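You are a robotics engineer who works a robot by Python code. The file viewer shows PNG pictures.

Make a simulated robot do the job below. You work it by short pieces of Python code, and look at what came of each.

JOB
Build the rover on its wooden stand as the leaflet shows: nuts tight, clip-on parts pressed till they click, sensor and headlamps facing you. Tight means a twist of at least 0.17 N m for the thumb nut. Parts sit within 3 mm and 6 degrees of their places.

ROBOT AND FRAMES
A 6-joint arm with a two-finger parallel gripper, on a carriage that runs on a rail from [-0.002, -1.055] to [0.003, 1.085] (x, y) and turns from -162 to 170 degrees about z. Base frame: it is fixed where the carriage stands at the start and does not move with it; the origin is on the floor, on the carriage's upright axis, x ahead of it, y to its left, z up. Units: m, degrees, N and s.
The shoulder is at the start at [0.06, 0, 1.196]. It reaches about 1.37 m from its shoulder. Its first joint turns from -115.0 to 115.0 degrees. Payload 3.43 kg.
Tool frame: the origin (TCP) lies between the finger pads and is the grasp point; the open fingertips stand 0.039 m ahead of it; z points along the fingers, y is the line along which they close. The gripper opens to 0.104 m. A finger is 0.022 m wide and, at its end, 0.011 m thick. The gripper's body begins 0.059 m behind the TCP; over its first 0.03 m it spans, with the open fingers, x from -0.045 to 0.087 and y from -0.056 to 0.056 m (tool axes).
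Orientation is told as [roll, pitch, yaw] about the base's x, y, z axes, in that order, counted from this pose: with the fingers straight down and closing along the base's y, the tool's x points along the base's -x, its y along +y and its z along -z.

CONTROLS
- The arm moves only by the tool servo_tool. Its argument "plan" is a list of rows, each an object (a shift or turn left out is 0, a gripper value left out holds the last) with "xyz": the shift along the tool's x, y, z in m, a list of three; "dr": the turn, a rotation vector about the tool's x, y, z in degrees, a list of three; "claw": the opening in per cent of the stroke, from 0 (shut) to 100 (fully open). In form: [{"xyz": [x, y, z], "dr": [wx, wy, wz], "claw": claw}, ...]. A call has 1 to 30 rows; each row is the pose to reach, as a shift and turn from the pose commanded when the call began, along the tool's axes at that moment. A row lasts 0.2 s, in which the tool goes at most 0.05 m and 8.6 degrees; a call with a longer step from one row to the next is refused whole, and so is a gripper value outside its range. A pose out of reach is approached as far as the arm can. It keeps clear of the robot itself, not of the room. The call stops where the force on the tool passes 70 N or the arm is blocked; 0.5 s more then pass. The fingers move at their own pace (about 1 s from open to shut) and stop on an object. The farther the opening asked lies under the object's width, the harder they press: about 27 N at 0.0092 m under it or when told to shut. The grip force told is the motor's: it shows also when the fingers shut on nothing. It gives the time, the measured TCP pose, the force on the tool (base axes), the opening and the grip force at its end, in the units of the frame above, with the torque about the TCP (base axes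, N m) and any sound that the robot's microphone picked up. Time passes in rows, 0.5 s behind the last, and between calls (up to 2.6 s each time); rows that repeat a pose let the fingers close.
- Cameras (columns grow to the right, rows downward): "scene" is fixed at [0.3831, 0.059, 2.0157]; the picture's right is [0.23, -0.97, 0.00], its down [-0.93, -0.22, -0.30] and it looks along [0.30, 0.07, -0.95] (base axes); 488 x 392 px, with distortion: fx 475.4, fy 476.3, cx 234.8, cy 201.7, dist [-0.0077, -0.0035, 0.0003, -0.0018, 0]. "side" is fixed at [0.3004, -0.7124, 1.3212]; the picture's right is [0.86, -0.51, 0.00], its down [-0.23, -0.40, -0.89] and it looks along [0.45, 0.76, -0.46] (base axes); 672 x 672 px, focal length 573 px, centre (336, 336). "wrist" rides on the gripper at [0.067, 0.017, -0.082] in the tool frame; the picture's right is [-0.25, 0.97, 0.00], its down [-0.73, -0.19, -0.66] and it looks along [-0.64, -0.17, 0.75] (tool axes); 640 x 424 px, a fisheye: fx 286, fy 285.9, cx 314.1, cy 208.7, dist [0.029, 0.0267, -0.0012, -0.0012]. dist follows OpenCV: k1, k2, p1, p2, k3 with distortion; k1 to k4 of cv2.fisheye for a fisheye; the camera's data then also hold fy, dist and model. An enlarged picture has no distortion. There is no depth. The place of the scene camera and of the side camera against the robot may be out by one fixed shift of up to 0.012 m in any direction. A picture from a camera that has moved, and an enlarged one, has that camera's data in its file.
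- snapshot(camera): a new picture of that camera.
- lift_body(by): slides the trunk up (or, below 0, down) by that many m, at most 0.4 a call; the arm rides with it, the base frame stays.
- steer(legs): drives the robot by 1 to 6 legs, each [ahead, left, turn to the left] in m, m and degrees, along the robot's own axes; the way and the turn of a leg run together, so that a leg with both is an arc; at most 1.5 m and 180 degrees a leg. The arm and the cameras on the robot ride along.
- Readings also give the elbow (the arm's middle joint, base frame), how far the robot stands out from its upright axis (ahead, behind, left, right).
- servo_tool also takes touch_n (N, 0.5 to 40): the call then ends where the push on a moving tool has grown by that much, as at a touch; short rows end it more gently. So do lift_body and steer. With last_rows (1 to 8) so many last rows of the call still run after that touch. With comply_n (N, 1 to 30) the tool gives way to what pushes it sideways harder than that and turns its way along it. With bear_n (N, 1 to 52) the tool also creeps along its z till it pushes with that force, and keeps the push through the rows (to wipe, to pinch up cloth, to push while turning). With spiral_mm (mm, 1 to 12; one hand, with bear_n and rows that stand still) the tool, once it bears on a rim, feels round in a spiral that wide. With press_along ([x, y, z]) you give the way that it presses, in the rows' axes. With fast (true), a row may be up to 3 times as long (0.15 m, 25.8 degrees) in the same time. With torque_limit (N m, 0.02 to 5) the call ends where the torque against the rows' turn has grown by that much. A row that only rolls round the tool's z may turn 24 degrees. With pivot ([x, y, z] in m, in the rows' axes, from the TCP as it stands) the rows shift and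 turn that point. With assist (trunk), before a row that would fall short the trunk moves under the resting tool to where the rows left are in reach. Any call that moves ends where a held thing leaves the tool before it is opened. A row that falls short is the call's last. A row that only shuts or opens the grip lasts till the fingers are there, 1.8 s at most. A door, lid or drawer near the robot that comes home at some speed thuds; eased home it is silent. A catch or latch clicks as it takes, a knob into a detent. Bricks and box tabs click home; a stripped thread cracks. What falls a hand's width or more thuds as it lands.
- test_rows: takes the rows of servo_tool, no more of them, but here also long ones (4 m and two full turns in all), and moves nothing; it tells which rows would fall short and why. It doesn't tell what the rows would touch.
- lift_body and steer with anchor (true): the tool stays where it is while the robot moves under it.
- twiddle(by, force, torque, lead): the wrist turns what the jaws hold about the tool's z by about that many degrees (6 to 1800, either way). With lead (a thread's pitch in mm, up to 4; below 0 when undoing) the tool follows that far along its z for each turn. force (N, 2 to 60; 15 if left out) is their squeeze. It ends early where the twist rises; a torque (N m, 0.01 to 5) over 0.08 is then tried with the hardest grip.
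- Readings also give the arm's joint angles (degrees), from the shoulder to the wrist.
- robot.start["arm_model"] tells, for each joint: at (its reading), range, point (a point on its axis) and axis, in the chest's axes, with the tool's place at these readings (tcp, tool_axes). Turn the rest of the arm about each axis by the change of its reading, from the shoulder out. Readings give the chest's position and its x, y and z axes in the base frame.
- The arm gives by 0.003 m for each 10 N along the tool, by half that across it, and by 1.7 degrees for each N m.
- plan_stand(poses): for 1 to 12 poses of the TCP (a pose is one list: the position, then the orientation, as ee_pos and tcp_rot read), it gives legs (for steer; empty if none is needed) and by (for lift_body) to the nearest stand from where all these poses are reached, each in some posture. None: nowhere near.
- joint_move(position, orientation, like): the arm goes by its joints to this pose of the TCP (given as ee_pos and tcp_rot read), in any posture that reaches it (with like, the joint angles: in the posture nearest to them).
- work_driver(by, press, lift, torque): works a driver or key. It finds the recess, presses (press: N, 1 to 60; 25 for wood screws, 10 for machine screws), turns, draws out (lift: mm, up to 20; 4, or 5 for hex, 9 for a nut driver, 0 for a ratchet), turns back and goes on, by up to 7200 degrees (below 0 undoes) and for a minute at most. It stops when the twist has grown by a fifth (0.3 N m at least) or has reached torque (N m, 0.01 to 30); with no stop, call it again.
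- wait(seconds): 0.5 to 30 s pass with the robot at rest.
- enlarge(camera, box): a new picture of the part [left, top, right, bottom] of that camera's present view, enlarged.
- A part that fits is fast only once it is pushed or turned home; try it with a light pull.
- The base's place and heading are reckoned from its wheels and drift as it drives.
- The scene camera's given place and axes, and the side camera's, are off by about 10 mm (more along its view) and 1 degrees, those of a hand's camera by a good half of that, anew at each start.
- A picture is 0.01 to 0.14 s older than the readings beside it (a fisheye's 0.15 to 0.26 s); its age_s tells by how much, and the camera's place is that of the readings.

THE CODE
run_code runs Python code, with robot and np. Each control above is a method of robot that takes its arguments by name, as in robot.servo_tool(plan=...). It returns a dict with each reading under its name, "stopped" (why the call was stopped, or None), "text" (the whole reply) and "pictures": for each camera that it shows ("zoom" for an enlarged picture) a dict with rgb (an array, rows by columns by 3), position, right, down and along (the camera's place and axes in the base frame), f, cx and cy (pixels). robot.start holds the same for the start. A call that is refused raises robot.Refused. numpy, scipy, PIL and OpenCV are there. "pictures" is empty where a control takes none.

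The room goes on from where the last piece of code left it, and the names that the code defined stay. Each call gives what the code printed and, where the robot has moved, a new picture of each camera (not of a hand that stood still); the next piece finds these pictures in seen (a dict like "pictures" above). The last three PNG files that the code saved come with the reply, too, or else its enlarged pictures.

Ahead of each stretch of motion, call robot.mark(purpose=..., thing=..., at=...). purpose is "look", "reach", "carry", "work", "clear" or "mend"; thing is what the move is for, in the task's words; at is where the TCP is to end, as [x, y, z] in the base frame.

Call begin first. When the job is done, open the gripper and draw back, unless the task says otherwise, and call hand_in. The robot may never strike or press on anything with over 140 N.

Request:
begin()

```text
The code runs in /workdir/runs/start0.
time_s: 0.0
ee_pos: [0.3915, -0.0445, 1.3144]
tcp_rot: [-0.1, 0.3, -7.0]
contact_force: [0.4, -0.3, -0.1]
torque: [0.01, -0.01, 0.0]
grip_width: 0.1042
grasp_force: 0.0
joint angles: [7.6, -0.4, 0.0, 146.7, -0.1, 34.0, -0.4]
elbow: [0.1014, -0.0071, 1.8849]
trunk travel left (down, up): [-0.811, 0.179]
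robot x, y, heading: [-0.0007, -0.0013, -0.0]
stands out: [0.457, 0.254, 1.315, 1.285]
chest position: [0.0008, 0.0005, 1.1966]
chest axes: [[1.0, 0.0, 0.0], [0.0, 1.0, 0.0], [0.0, 0.0, 1.0]]
at 0 s; pictures: scene, wrist, side
```

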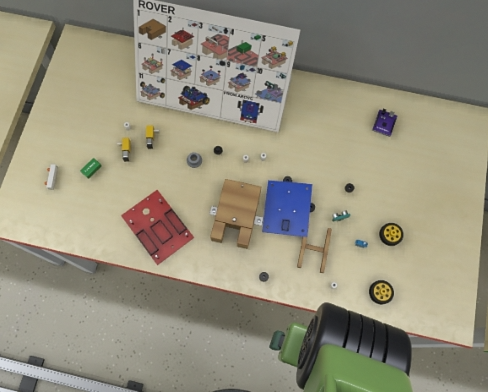

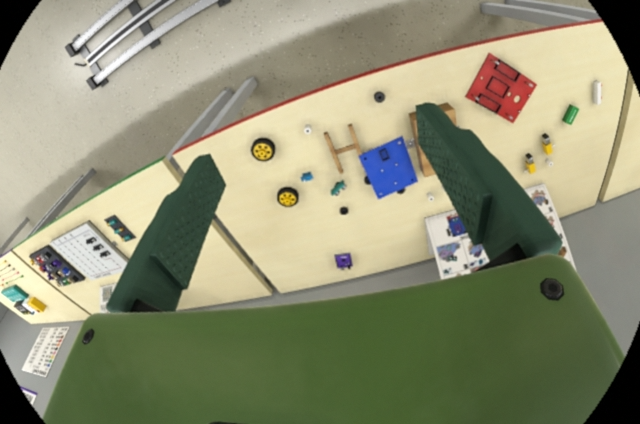

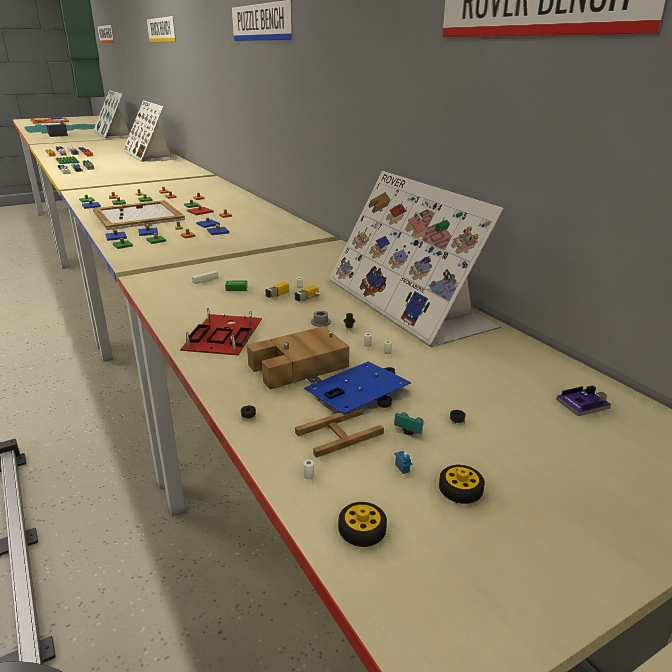

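```python
import numpy as np, cv2
from PIL import Image
print(robot.start.keys())
print(robot.start['arm_model'])
for k,v in robot.start['pictures'].items():
    print(k,{a:b for a,b in v.items() if a!='rgb'})
def zoom(cam,box,name=None):
    r=robot.enlarge(camera=cam,box=box)
    p=r['pictures']['zoom']
    if name: Image.fromarray(p['rgb']).save(name)
    return p
p=zoom('scene',[125,0,305,140],'a.png');print(p['rgb'].shape,{a:b for a,b in p.items() if a!='rgb'})
p=zoom('side',[325,165,510,350],'b.png');print(p['rgb'].shape)
```

```text
dict_keys(['stopped', 'text', 'time_s', 'ee_pos', 'tcp_rot', 'contact_force', 'torque', 'grip_width', 'grasp_force', 'joint angles', 'elbow', 'trunk travel left (down, up)', 'robot x, y, heading', 'stands out', 'chest position', 'chest axes', 'pictures', 'arm_model'])
{'at': [7.58, -0.41, 0.0, 146.68, -0.14, 34.0, -0.45], 'range': [[-112.0, 112.0], [-18.0, 155.0], [0.0, 0.0], [2.0, 147.0], [-164.0, 164.0], [-115.0, 115.0], [-172.0, 172.0]], 'point': [[0.06, 0.0, -0.1], [0.06, 0.0, 0.0], [0.0585, 0.0002, 0.207], [0.1011, -0.0055, 0.6903], [0.2204, -0.0213, 0.5937], [0.3926, -0.0442, 0.3335], [0.3922, -0.0443, 0.2635]], 'axis': [[0.0, 0.0, -1.0], [0.1319, 0.9913, 0.0], [0.0, 0.0, 0.0], [0.1319, 0.9913, 0.0], [0.5504, -0.0732, -0.8317], [0.1299, 0.9915, -0.0014], [-0.0049, -0.0007, -1.0]], 'slides': [False, False, False, False, False, False, False], 'tcp': [0.3915, -0.0444, 0.119], 'tool_axes': [[-0.9925, 0.1221, 0.0048], [0.1221, 0.9925, -0.0013], [-0.0049, -0.0007, -1.0]]}
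scene {'position': array([0.3831, 0.059 , 2.0157]), 'right': array([ 0.2309, -0.973 ,  0.    ]), 'down': array([-0.927 , -0.22  , -0.3039]), 'along': array([ 0.2957,  0.0702, -0.9527]), 'f': 475.4, 'cx': 234.8, 'cy': 201.7, 'fy': 476.3, 'dist': array([-0.0077, -0.0035,  0.0003, -0.0018,  0.    ]), 'model': 'radial', 'age_s': 0.056}
wrist {'position': array([ 0.3278, -0.0188,  1.3976]), 'right': array([ 0.3686,  0.9296, -0.002 ]), 'down': array([ 0.7044, -0.2779,  0.6531]), 'along': array([ 0.6065, -0.242 , -0.7572]), 'f': 286.0, 'cx': 314.1, 'cy': 208.7, 'fy': 285.9, 'dist': array([ 0.029 ,  0.0267, -0.0012, -0.0012]), 'model': 'fisheye', 'age_s': 0.184}
side {'position': array([ 0.3004, -0.7124,  1.3212]), 'right': array([ 0.863 , -0.5052,  0.    ]), 'down': array([-0.2349, -0.4012, -0.8853]), 'along': array([ 0.4473,  0.764 , -0.4649]), 'f': 573.3, 'cx': 336.0, 'cy': 336.0, 'age_s': 0.078}
(392, 488, 3) {'position': array([0.3831, 0.059 , 2.0157]), 'right': array([ 0.2309, -0.973 ,  0.    ]), 'down': array([-0.927 , -0.22  , -0.3039]), 'along': array([ 0.2957,  0.0702, -0.9527]), 'f': 1286.8, 'cx': 297.0, 'cy': 552.3, 'age_s': 0.056}
(672, 672, 3)
at 0 s; pictures: a.png, b.png
```

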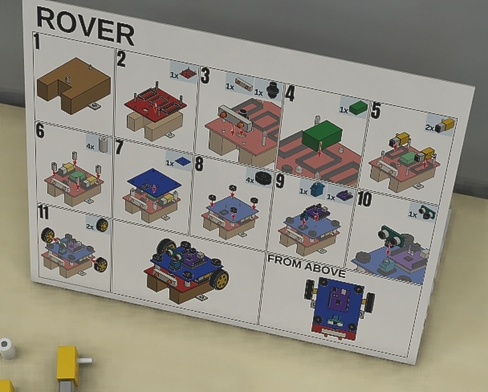

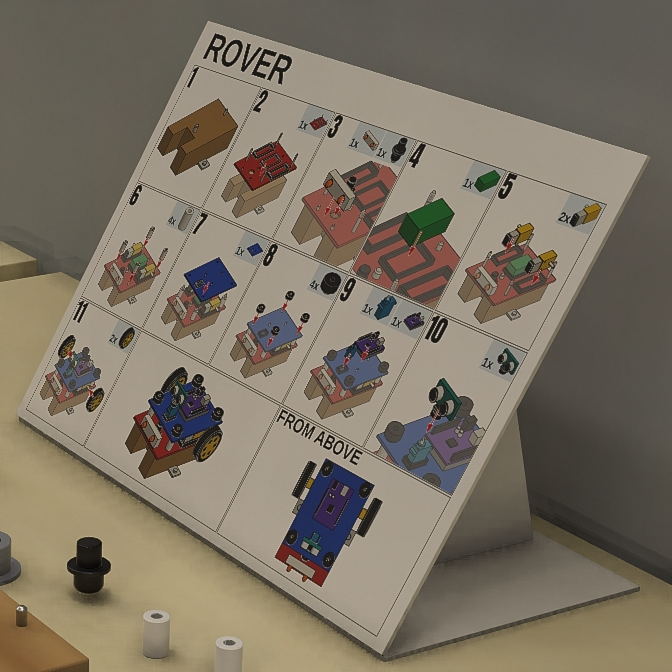

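```python
def up(p,k=2): return cv2.resize(p['rgb'],None,fx=k,fy=k,interpolation=cv2.INTER_CUBIC)
def zs(cam,box,name,k=2):
    p=zoom(cam,box); Image.fromarray(up(p,k)).save(name); return p
zs('scene',[133,5,214,70],'a.png',2.5)
zs('scene',[195,15,276,80],'b.png',2.5)
zs('scene',[218,25,299,90],'c.png',2.5)
```

```text
at 0 s; pictures: a.png, b.png, c.png
```

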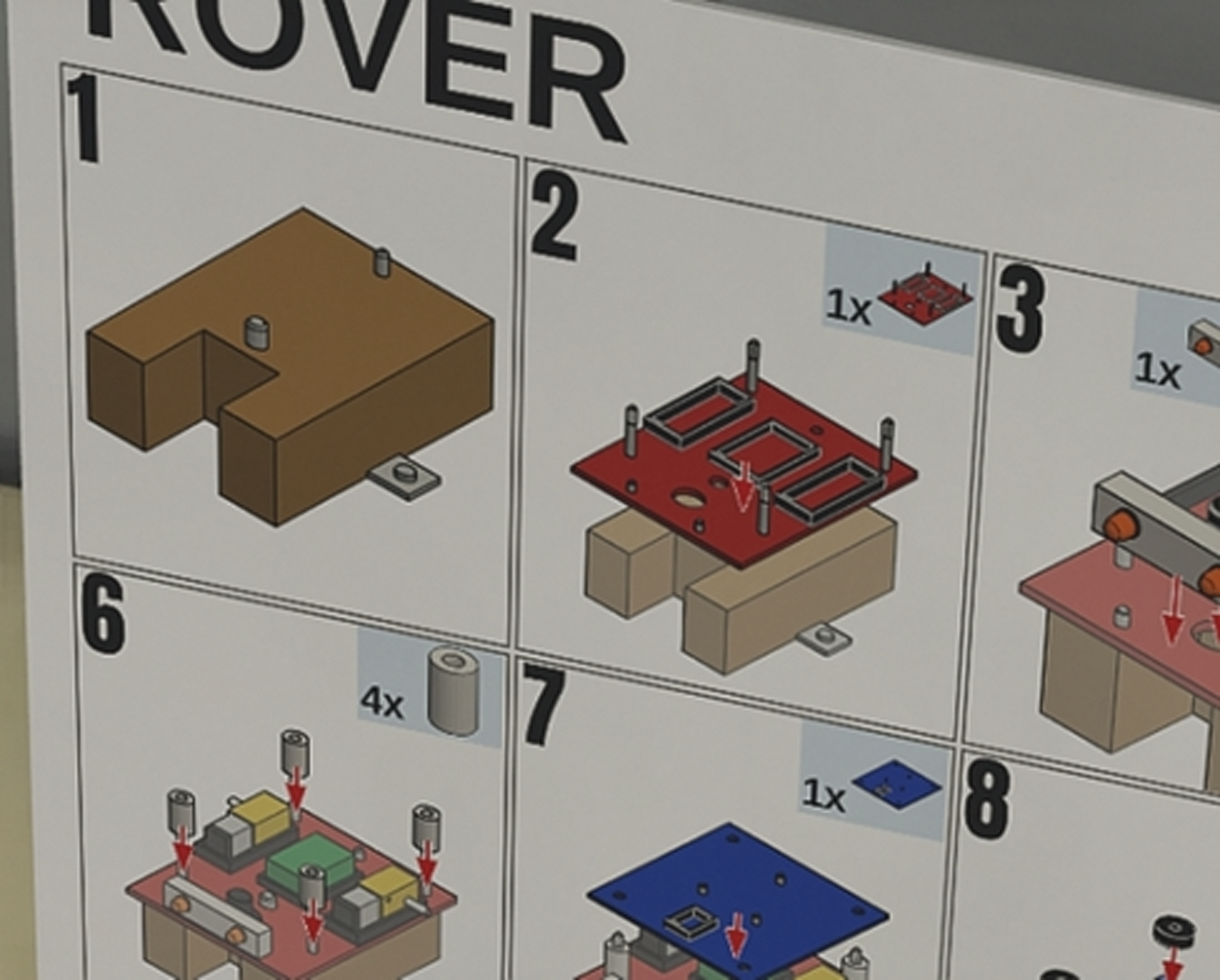

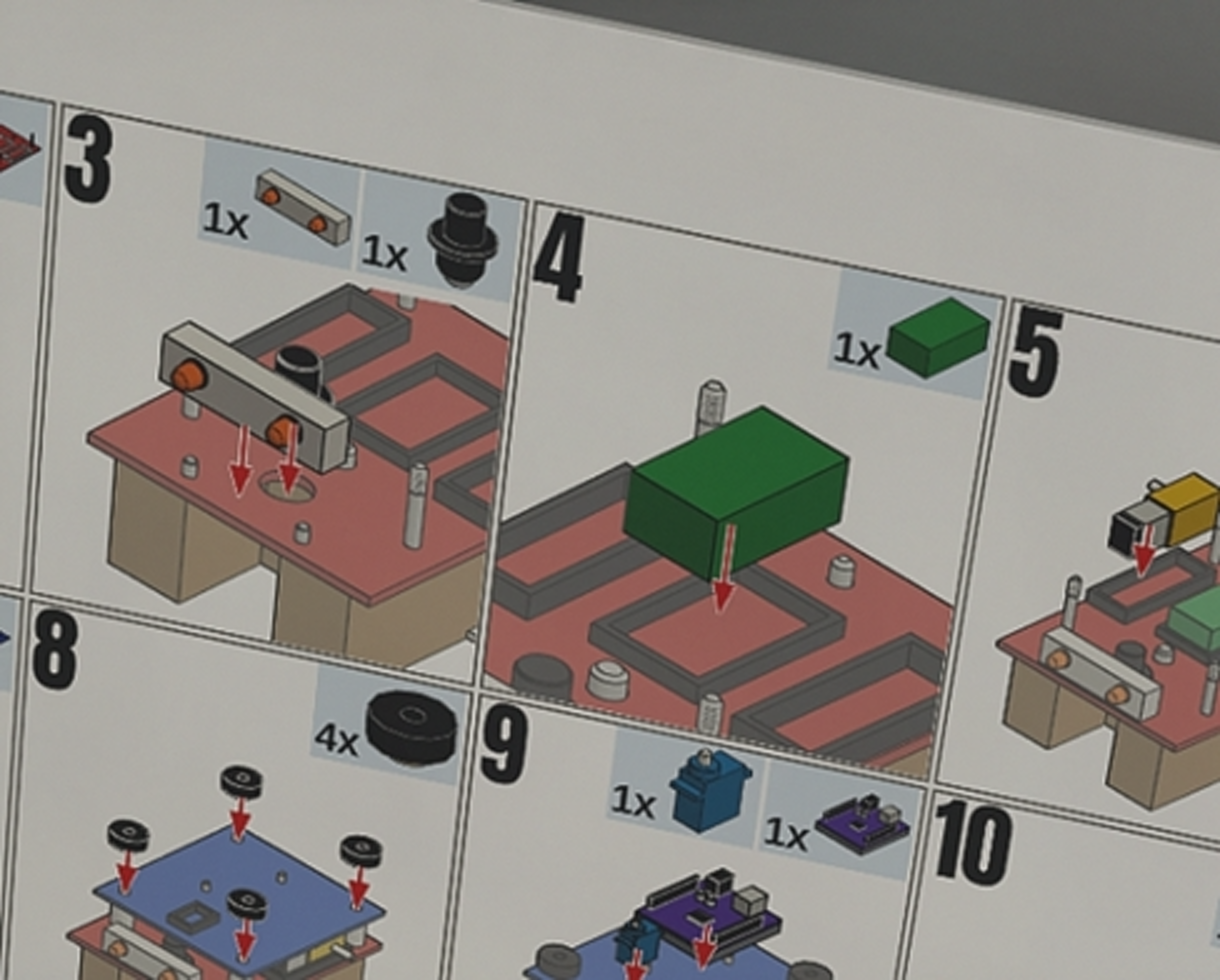

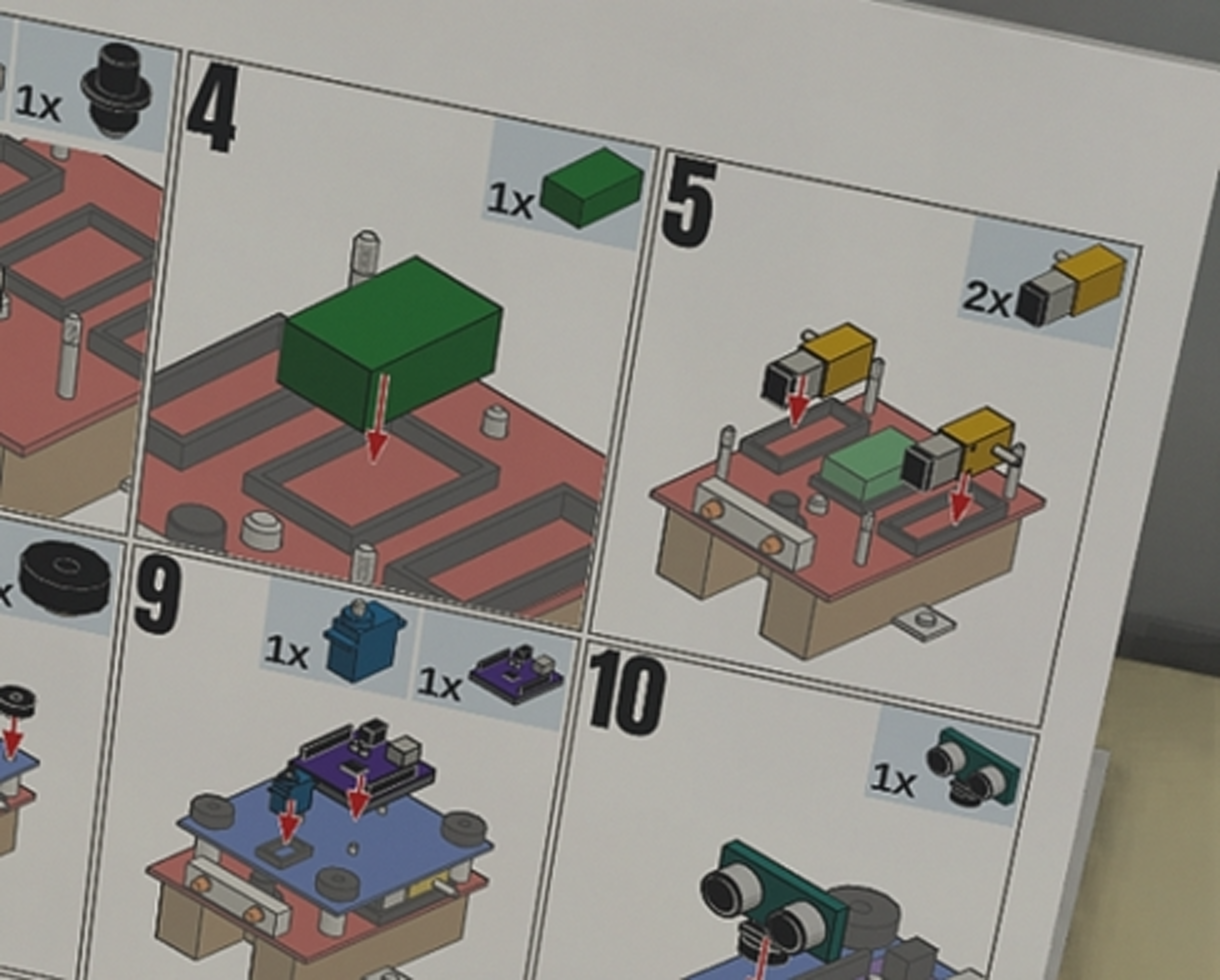

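```python
zs('scene',[133,45,214,110],'a.png',2.5)
zs('scene',[170,55,251,120],'b.png',2.5)
zs('scene',[212,65,293,130],'c.png',2.5)
```

```text
at 0 s; pictures: a.png, b.png, c.png
```

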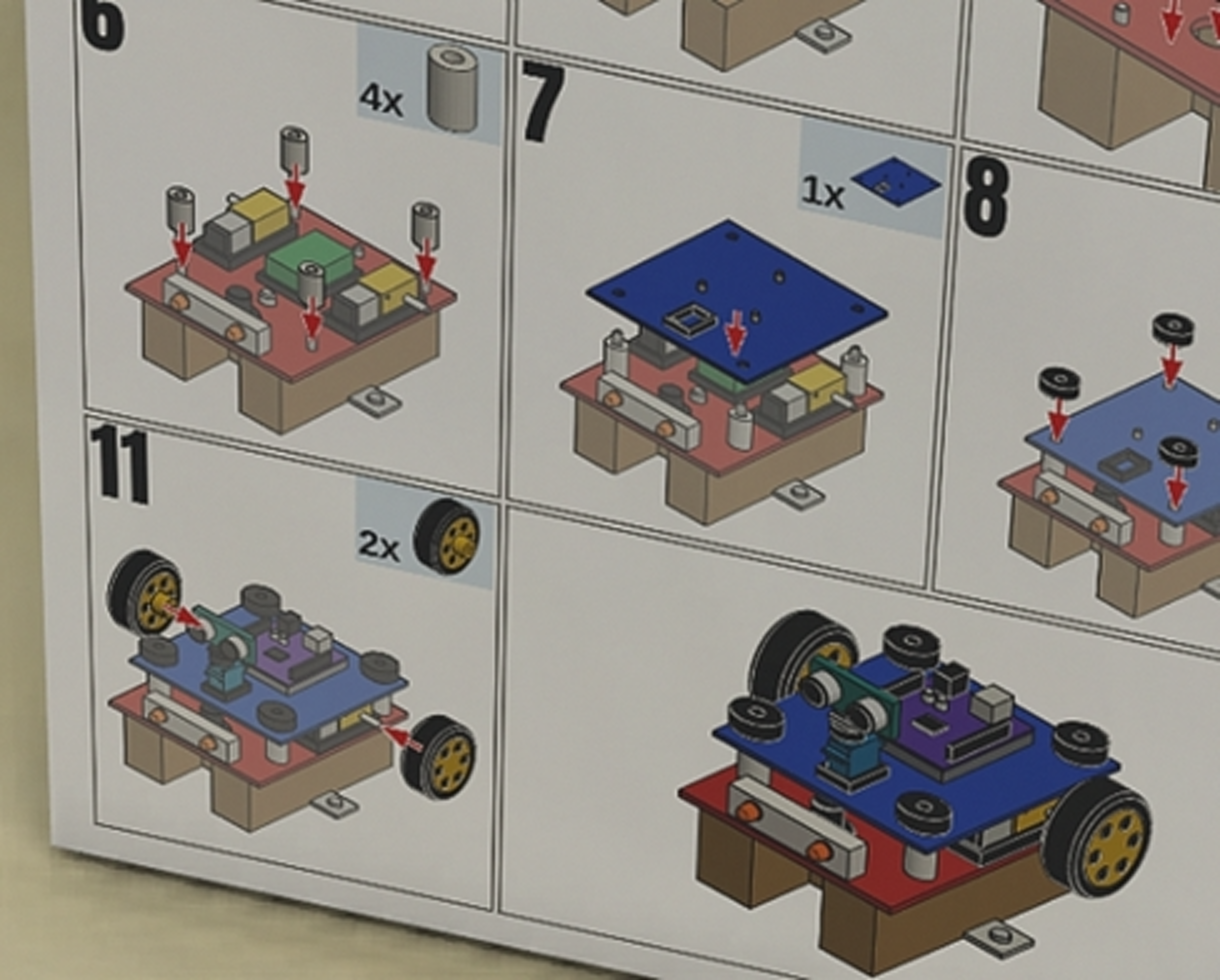

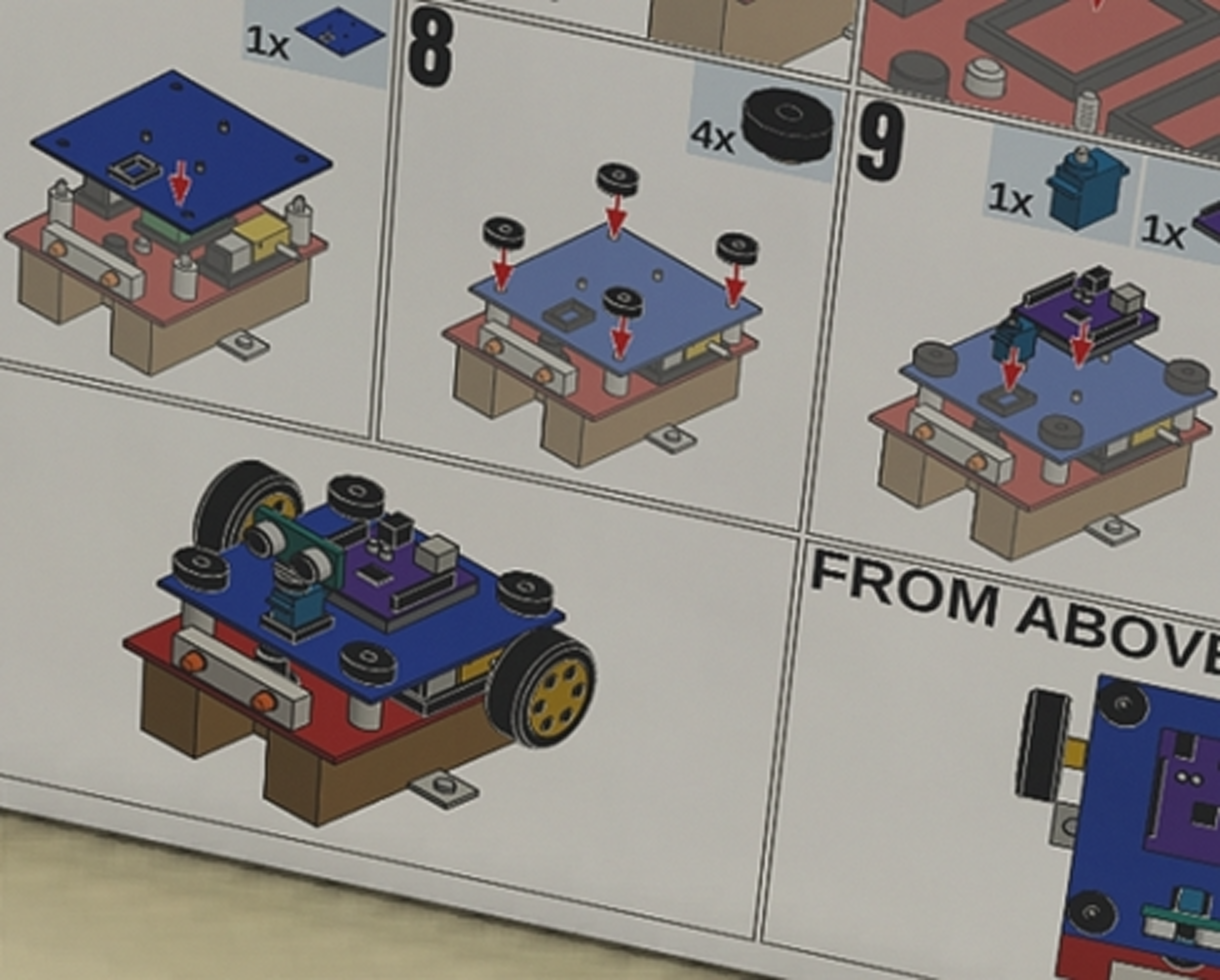

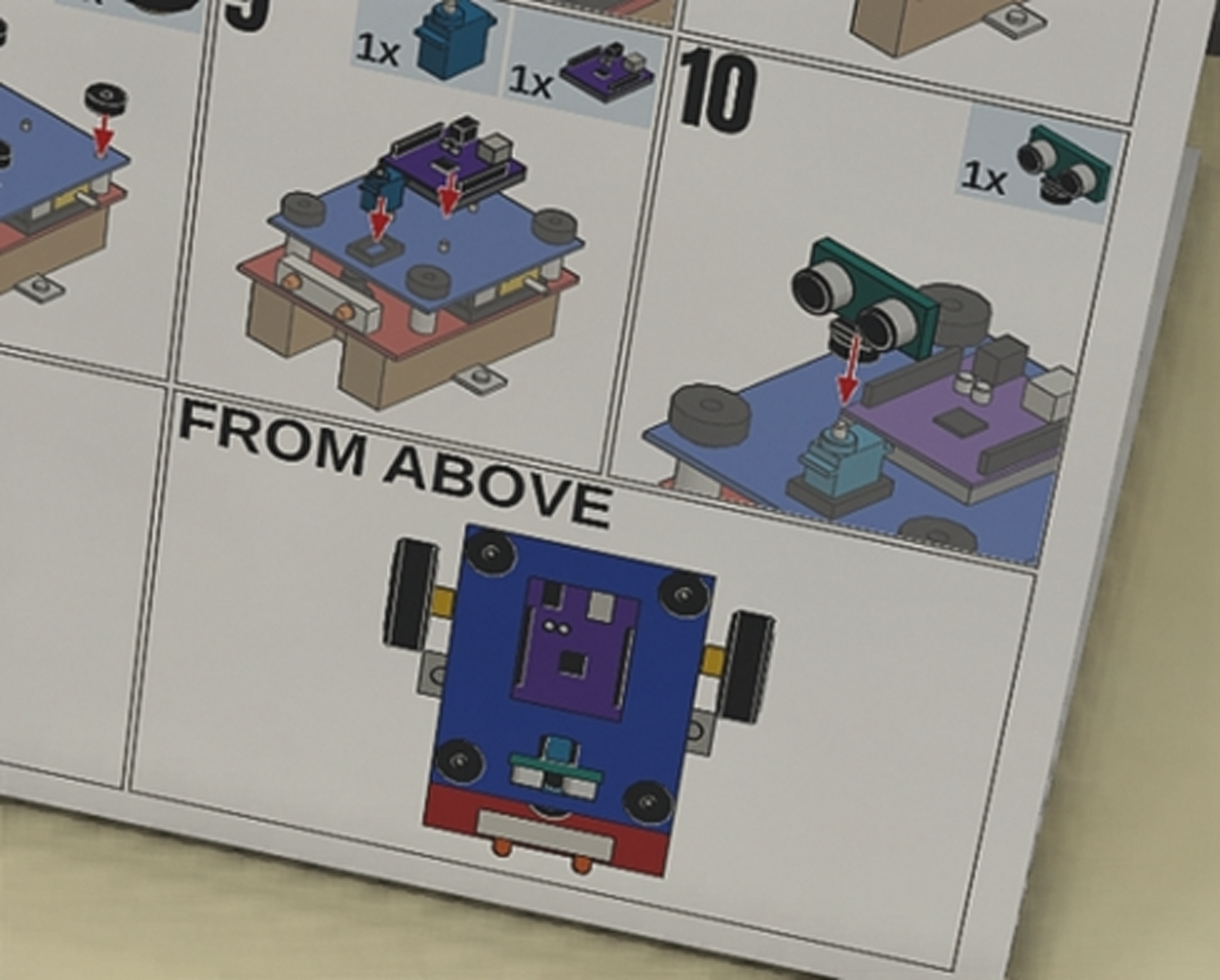

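```python
zs('scene',[115,180,205,270],'a.png',2.5)
zs('scene',[200,170,290,255],'b.png',2.5)
zs('scene',[255,165,365,295],'c.png',2.5)
```

```text
at 0 s; pictures: a.png, b.png, c.png
```

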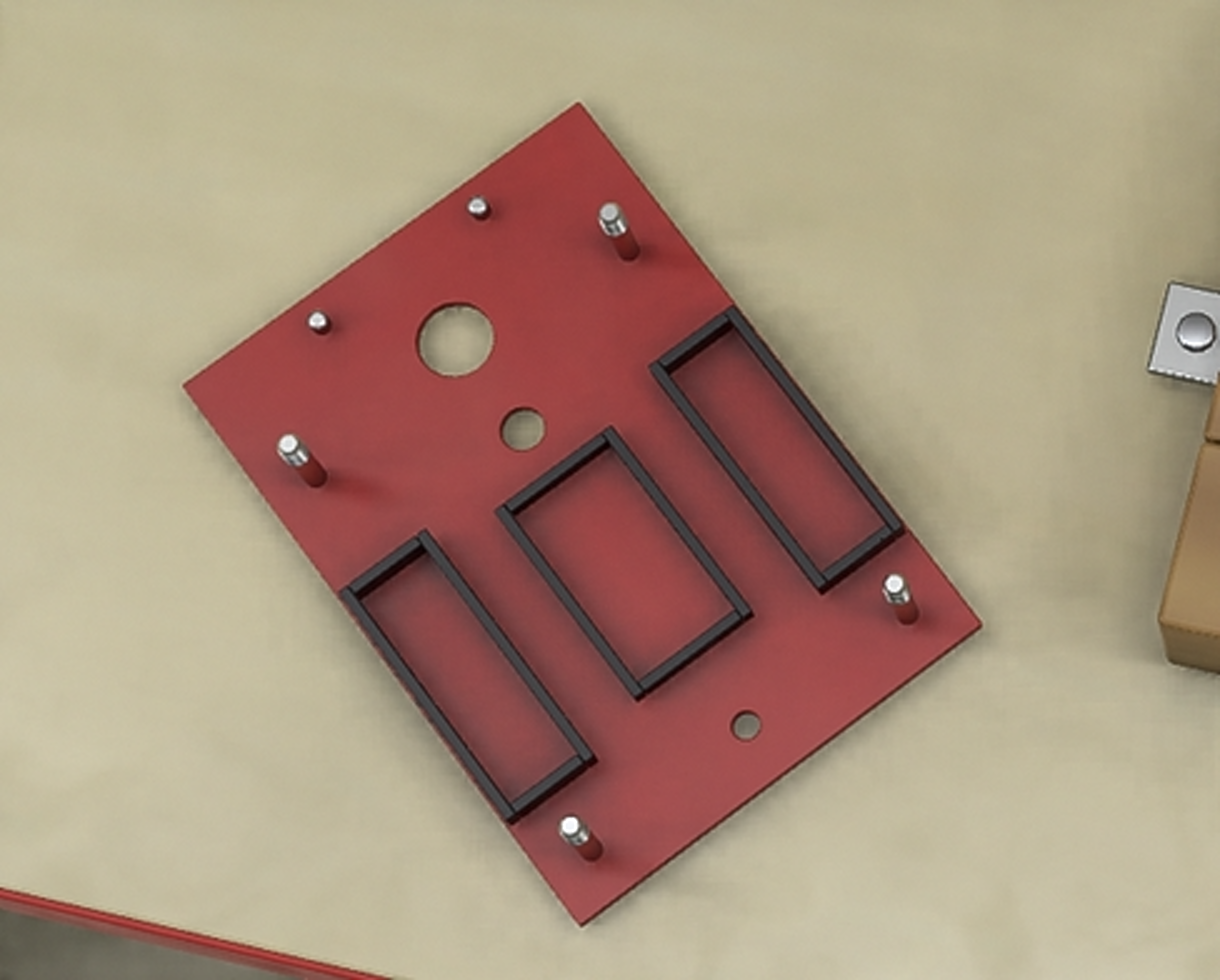

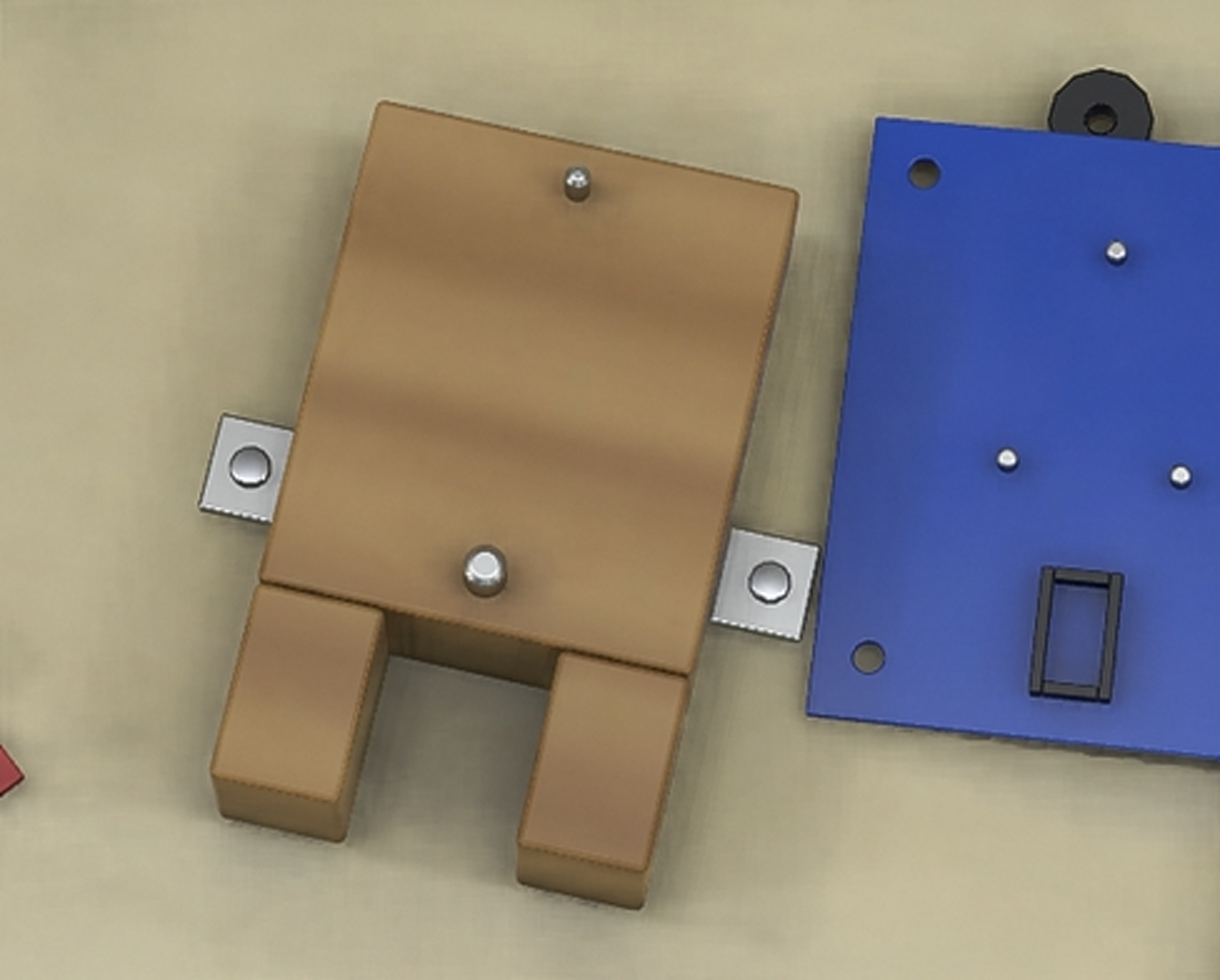

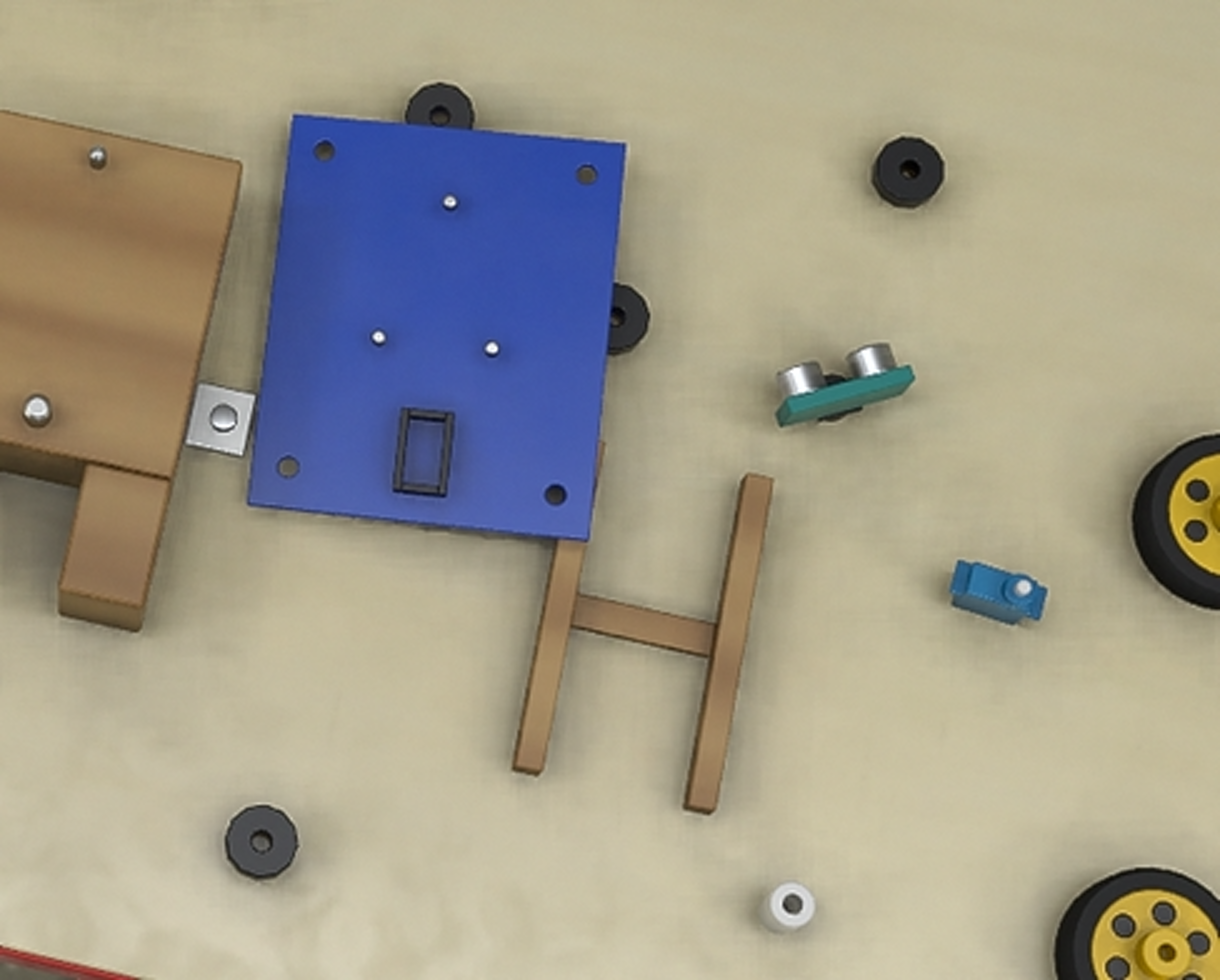

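```python
zs('scene',[35,130,116,195],'a.png',2.5)
zs('scene',[105,112,186,177],'b.png',2.5)
zs('scene',[183,125,273,190],'c.png',2.5)
```

```text
at 0 s; pictures: a.png, b.png, c.png
```

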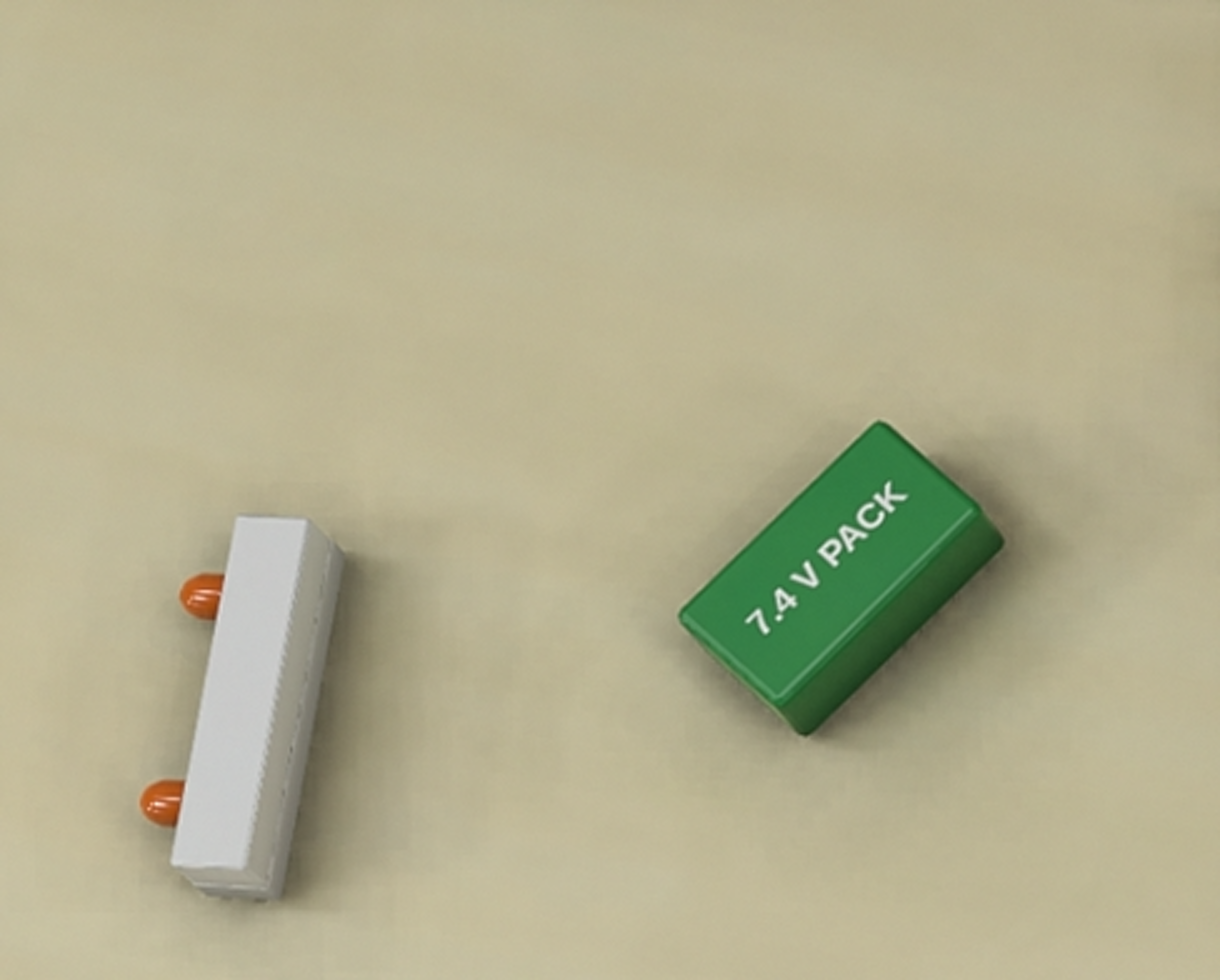

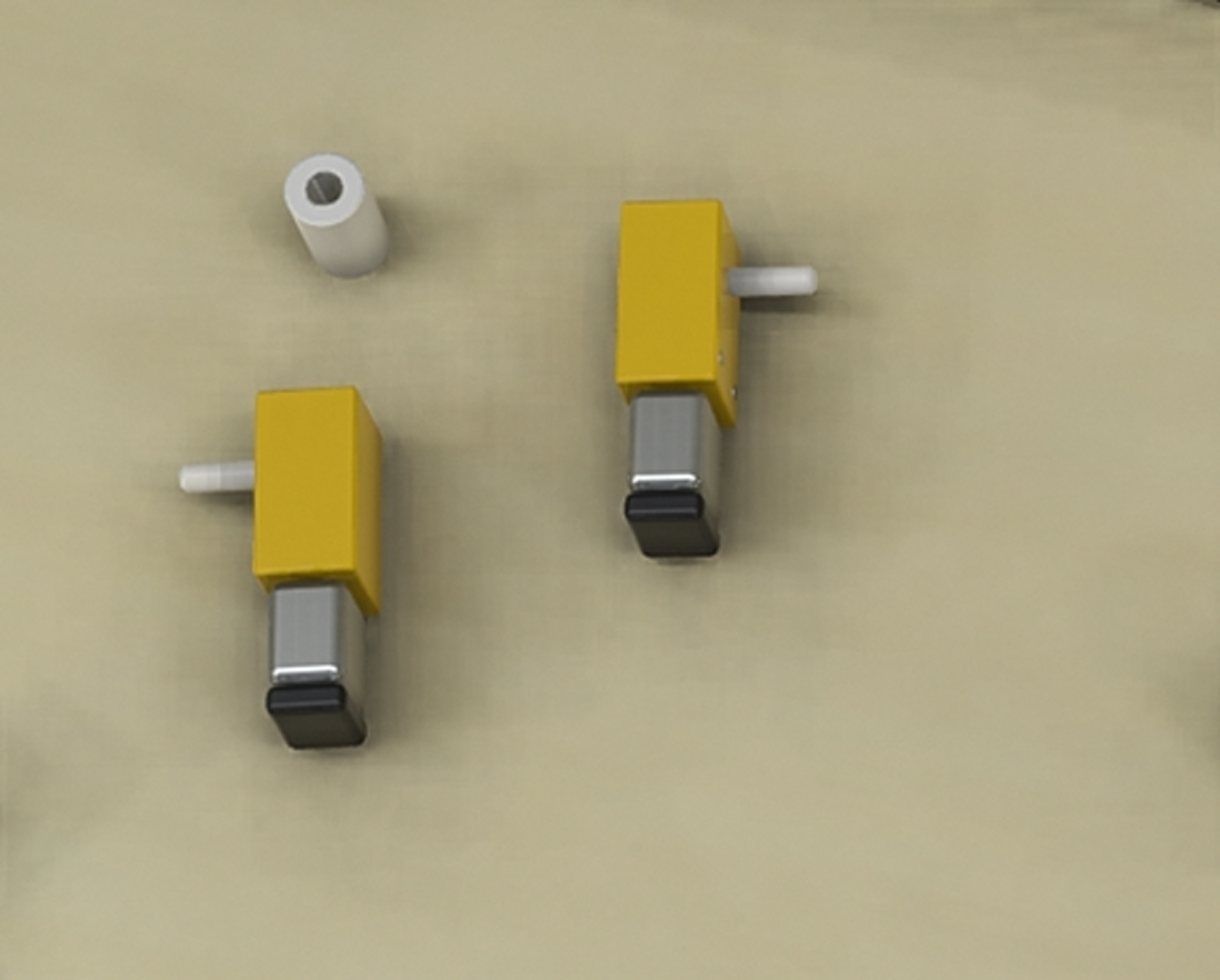

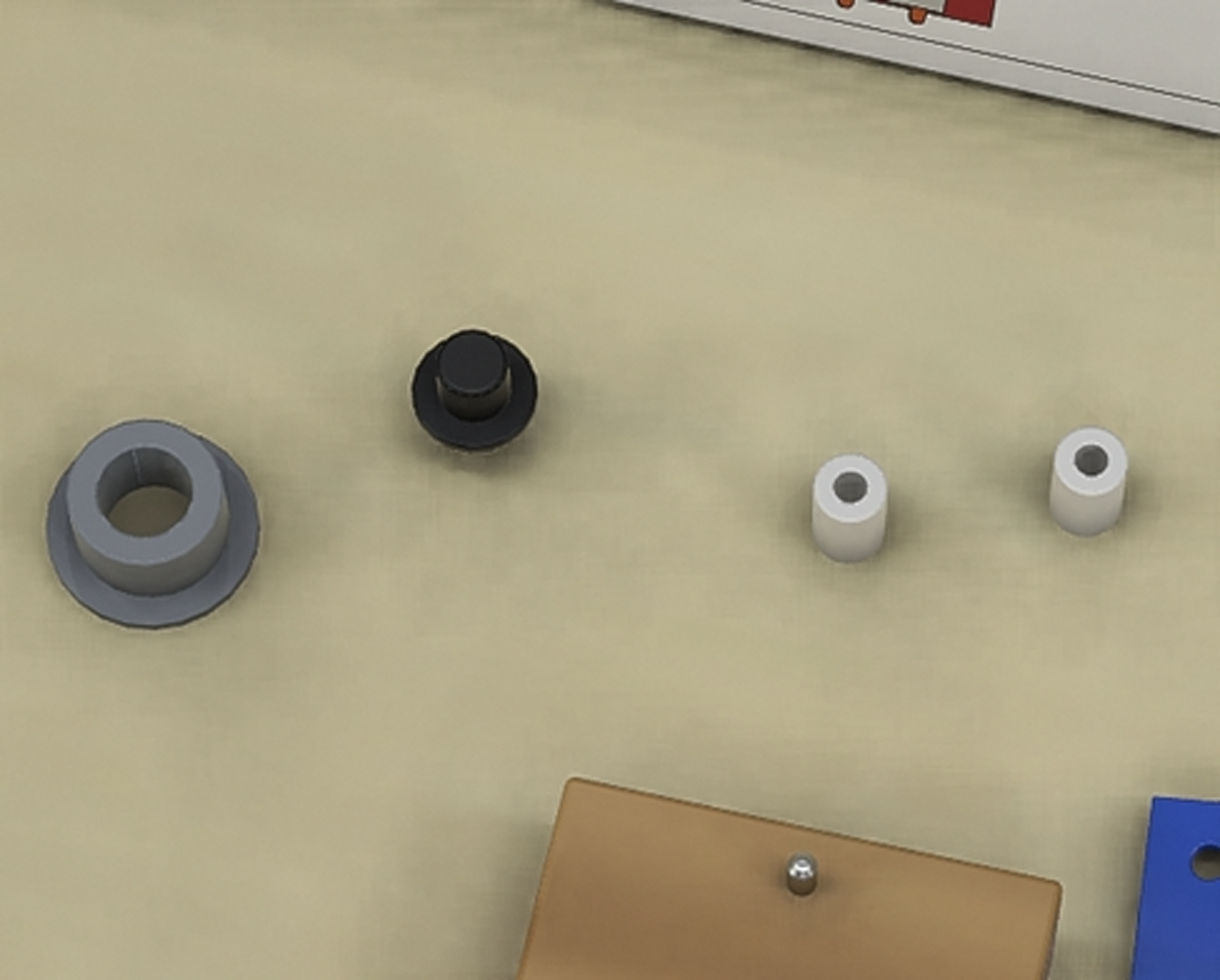

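```python
zs('side',[175,255,287,367],'a.png',1.7)
zs('side',[262,260,400,398],'b.png',1.7)
zs('side',[285,350,425,490],'c.png',1.7)
```

```text
at 0 s; pictures: a.png, b.png, c.png
```

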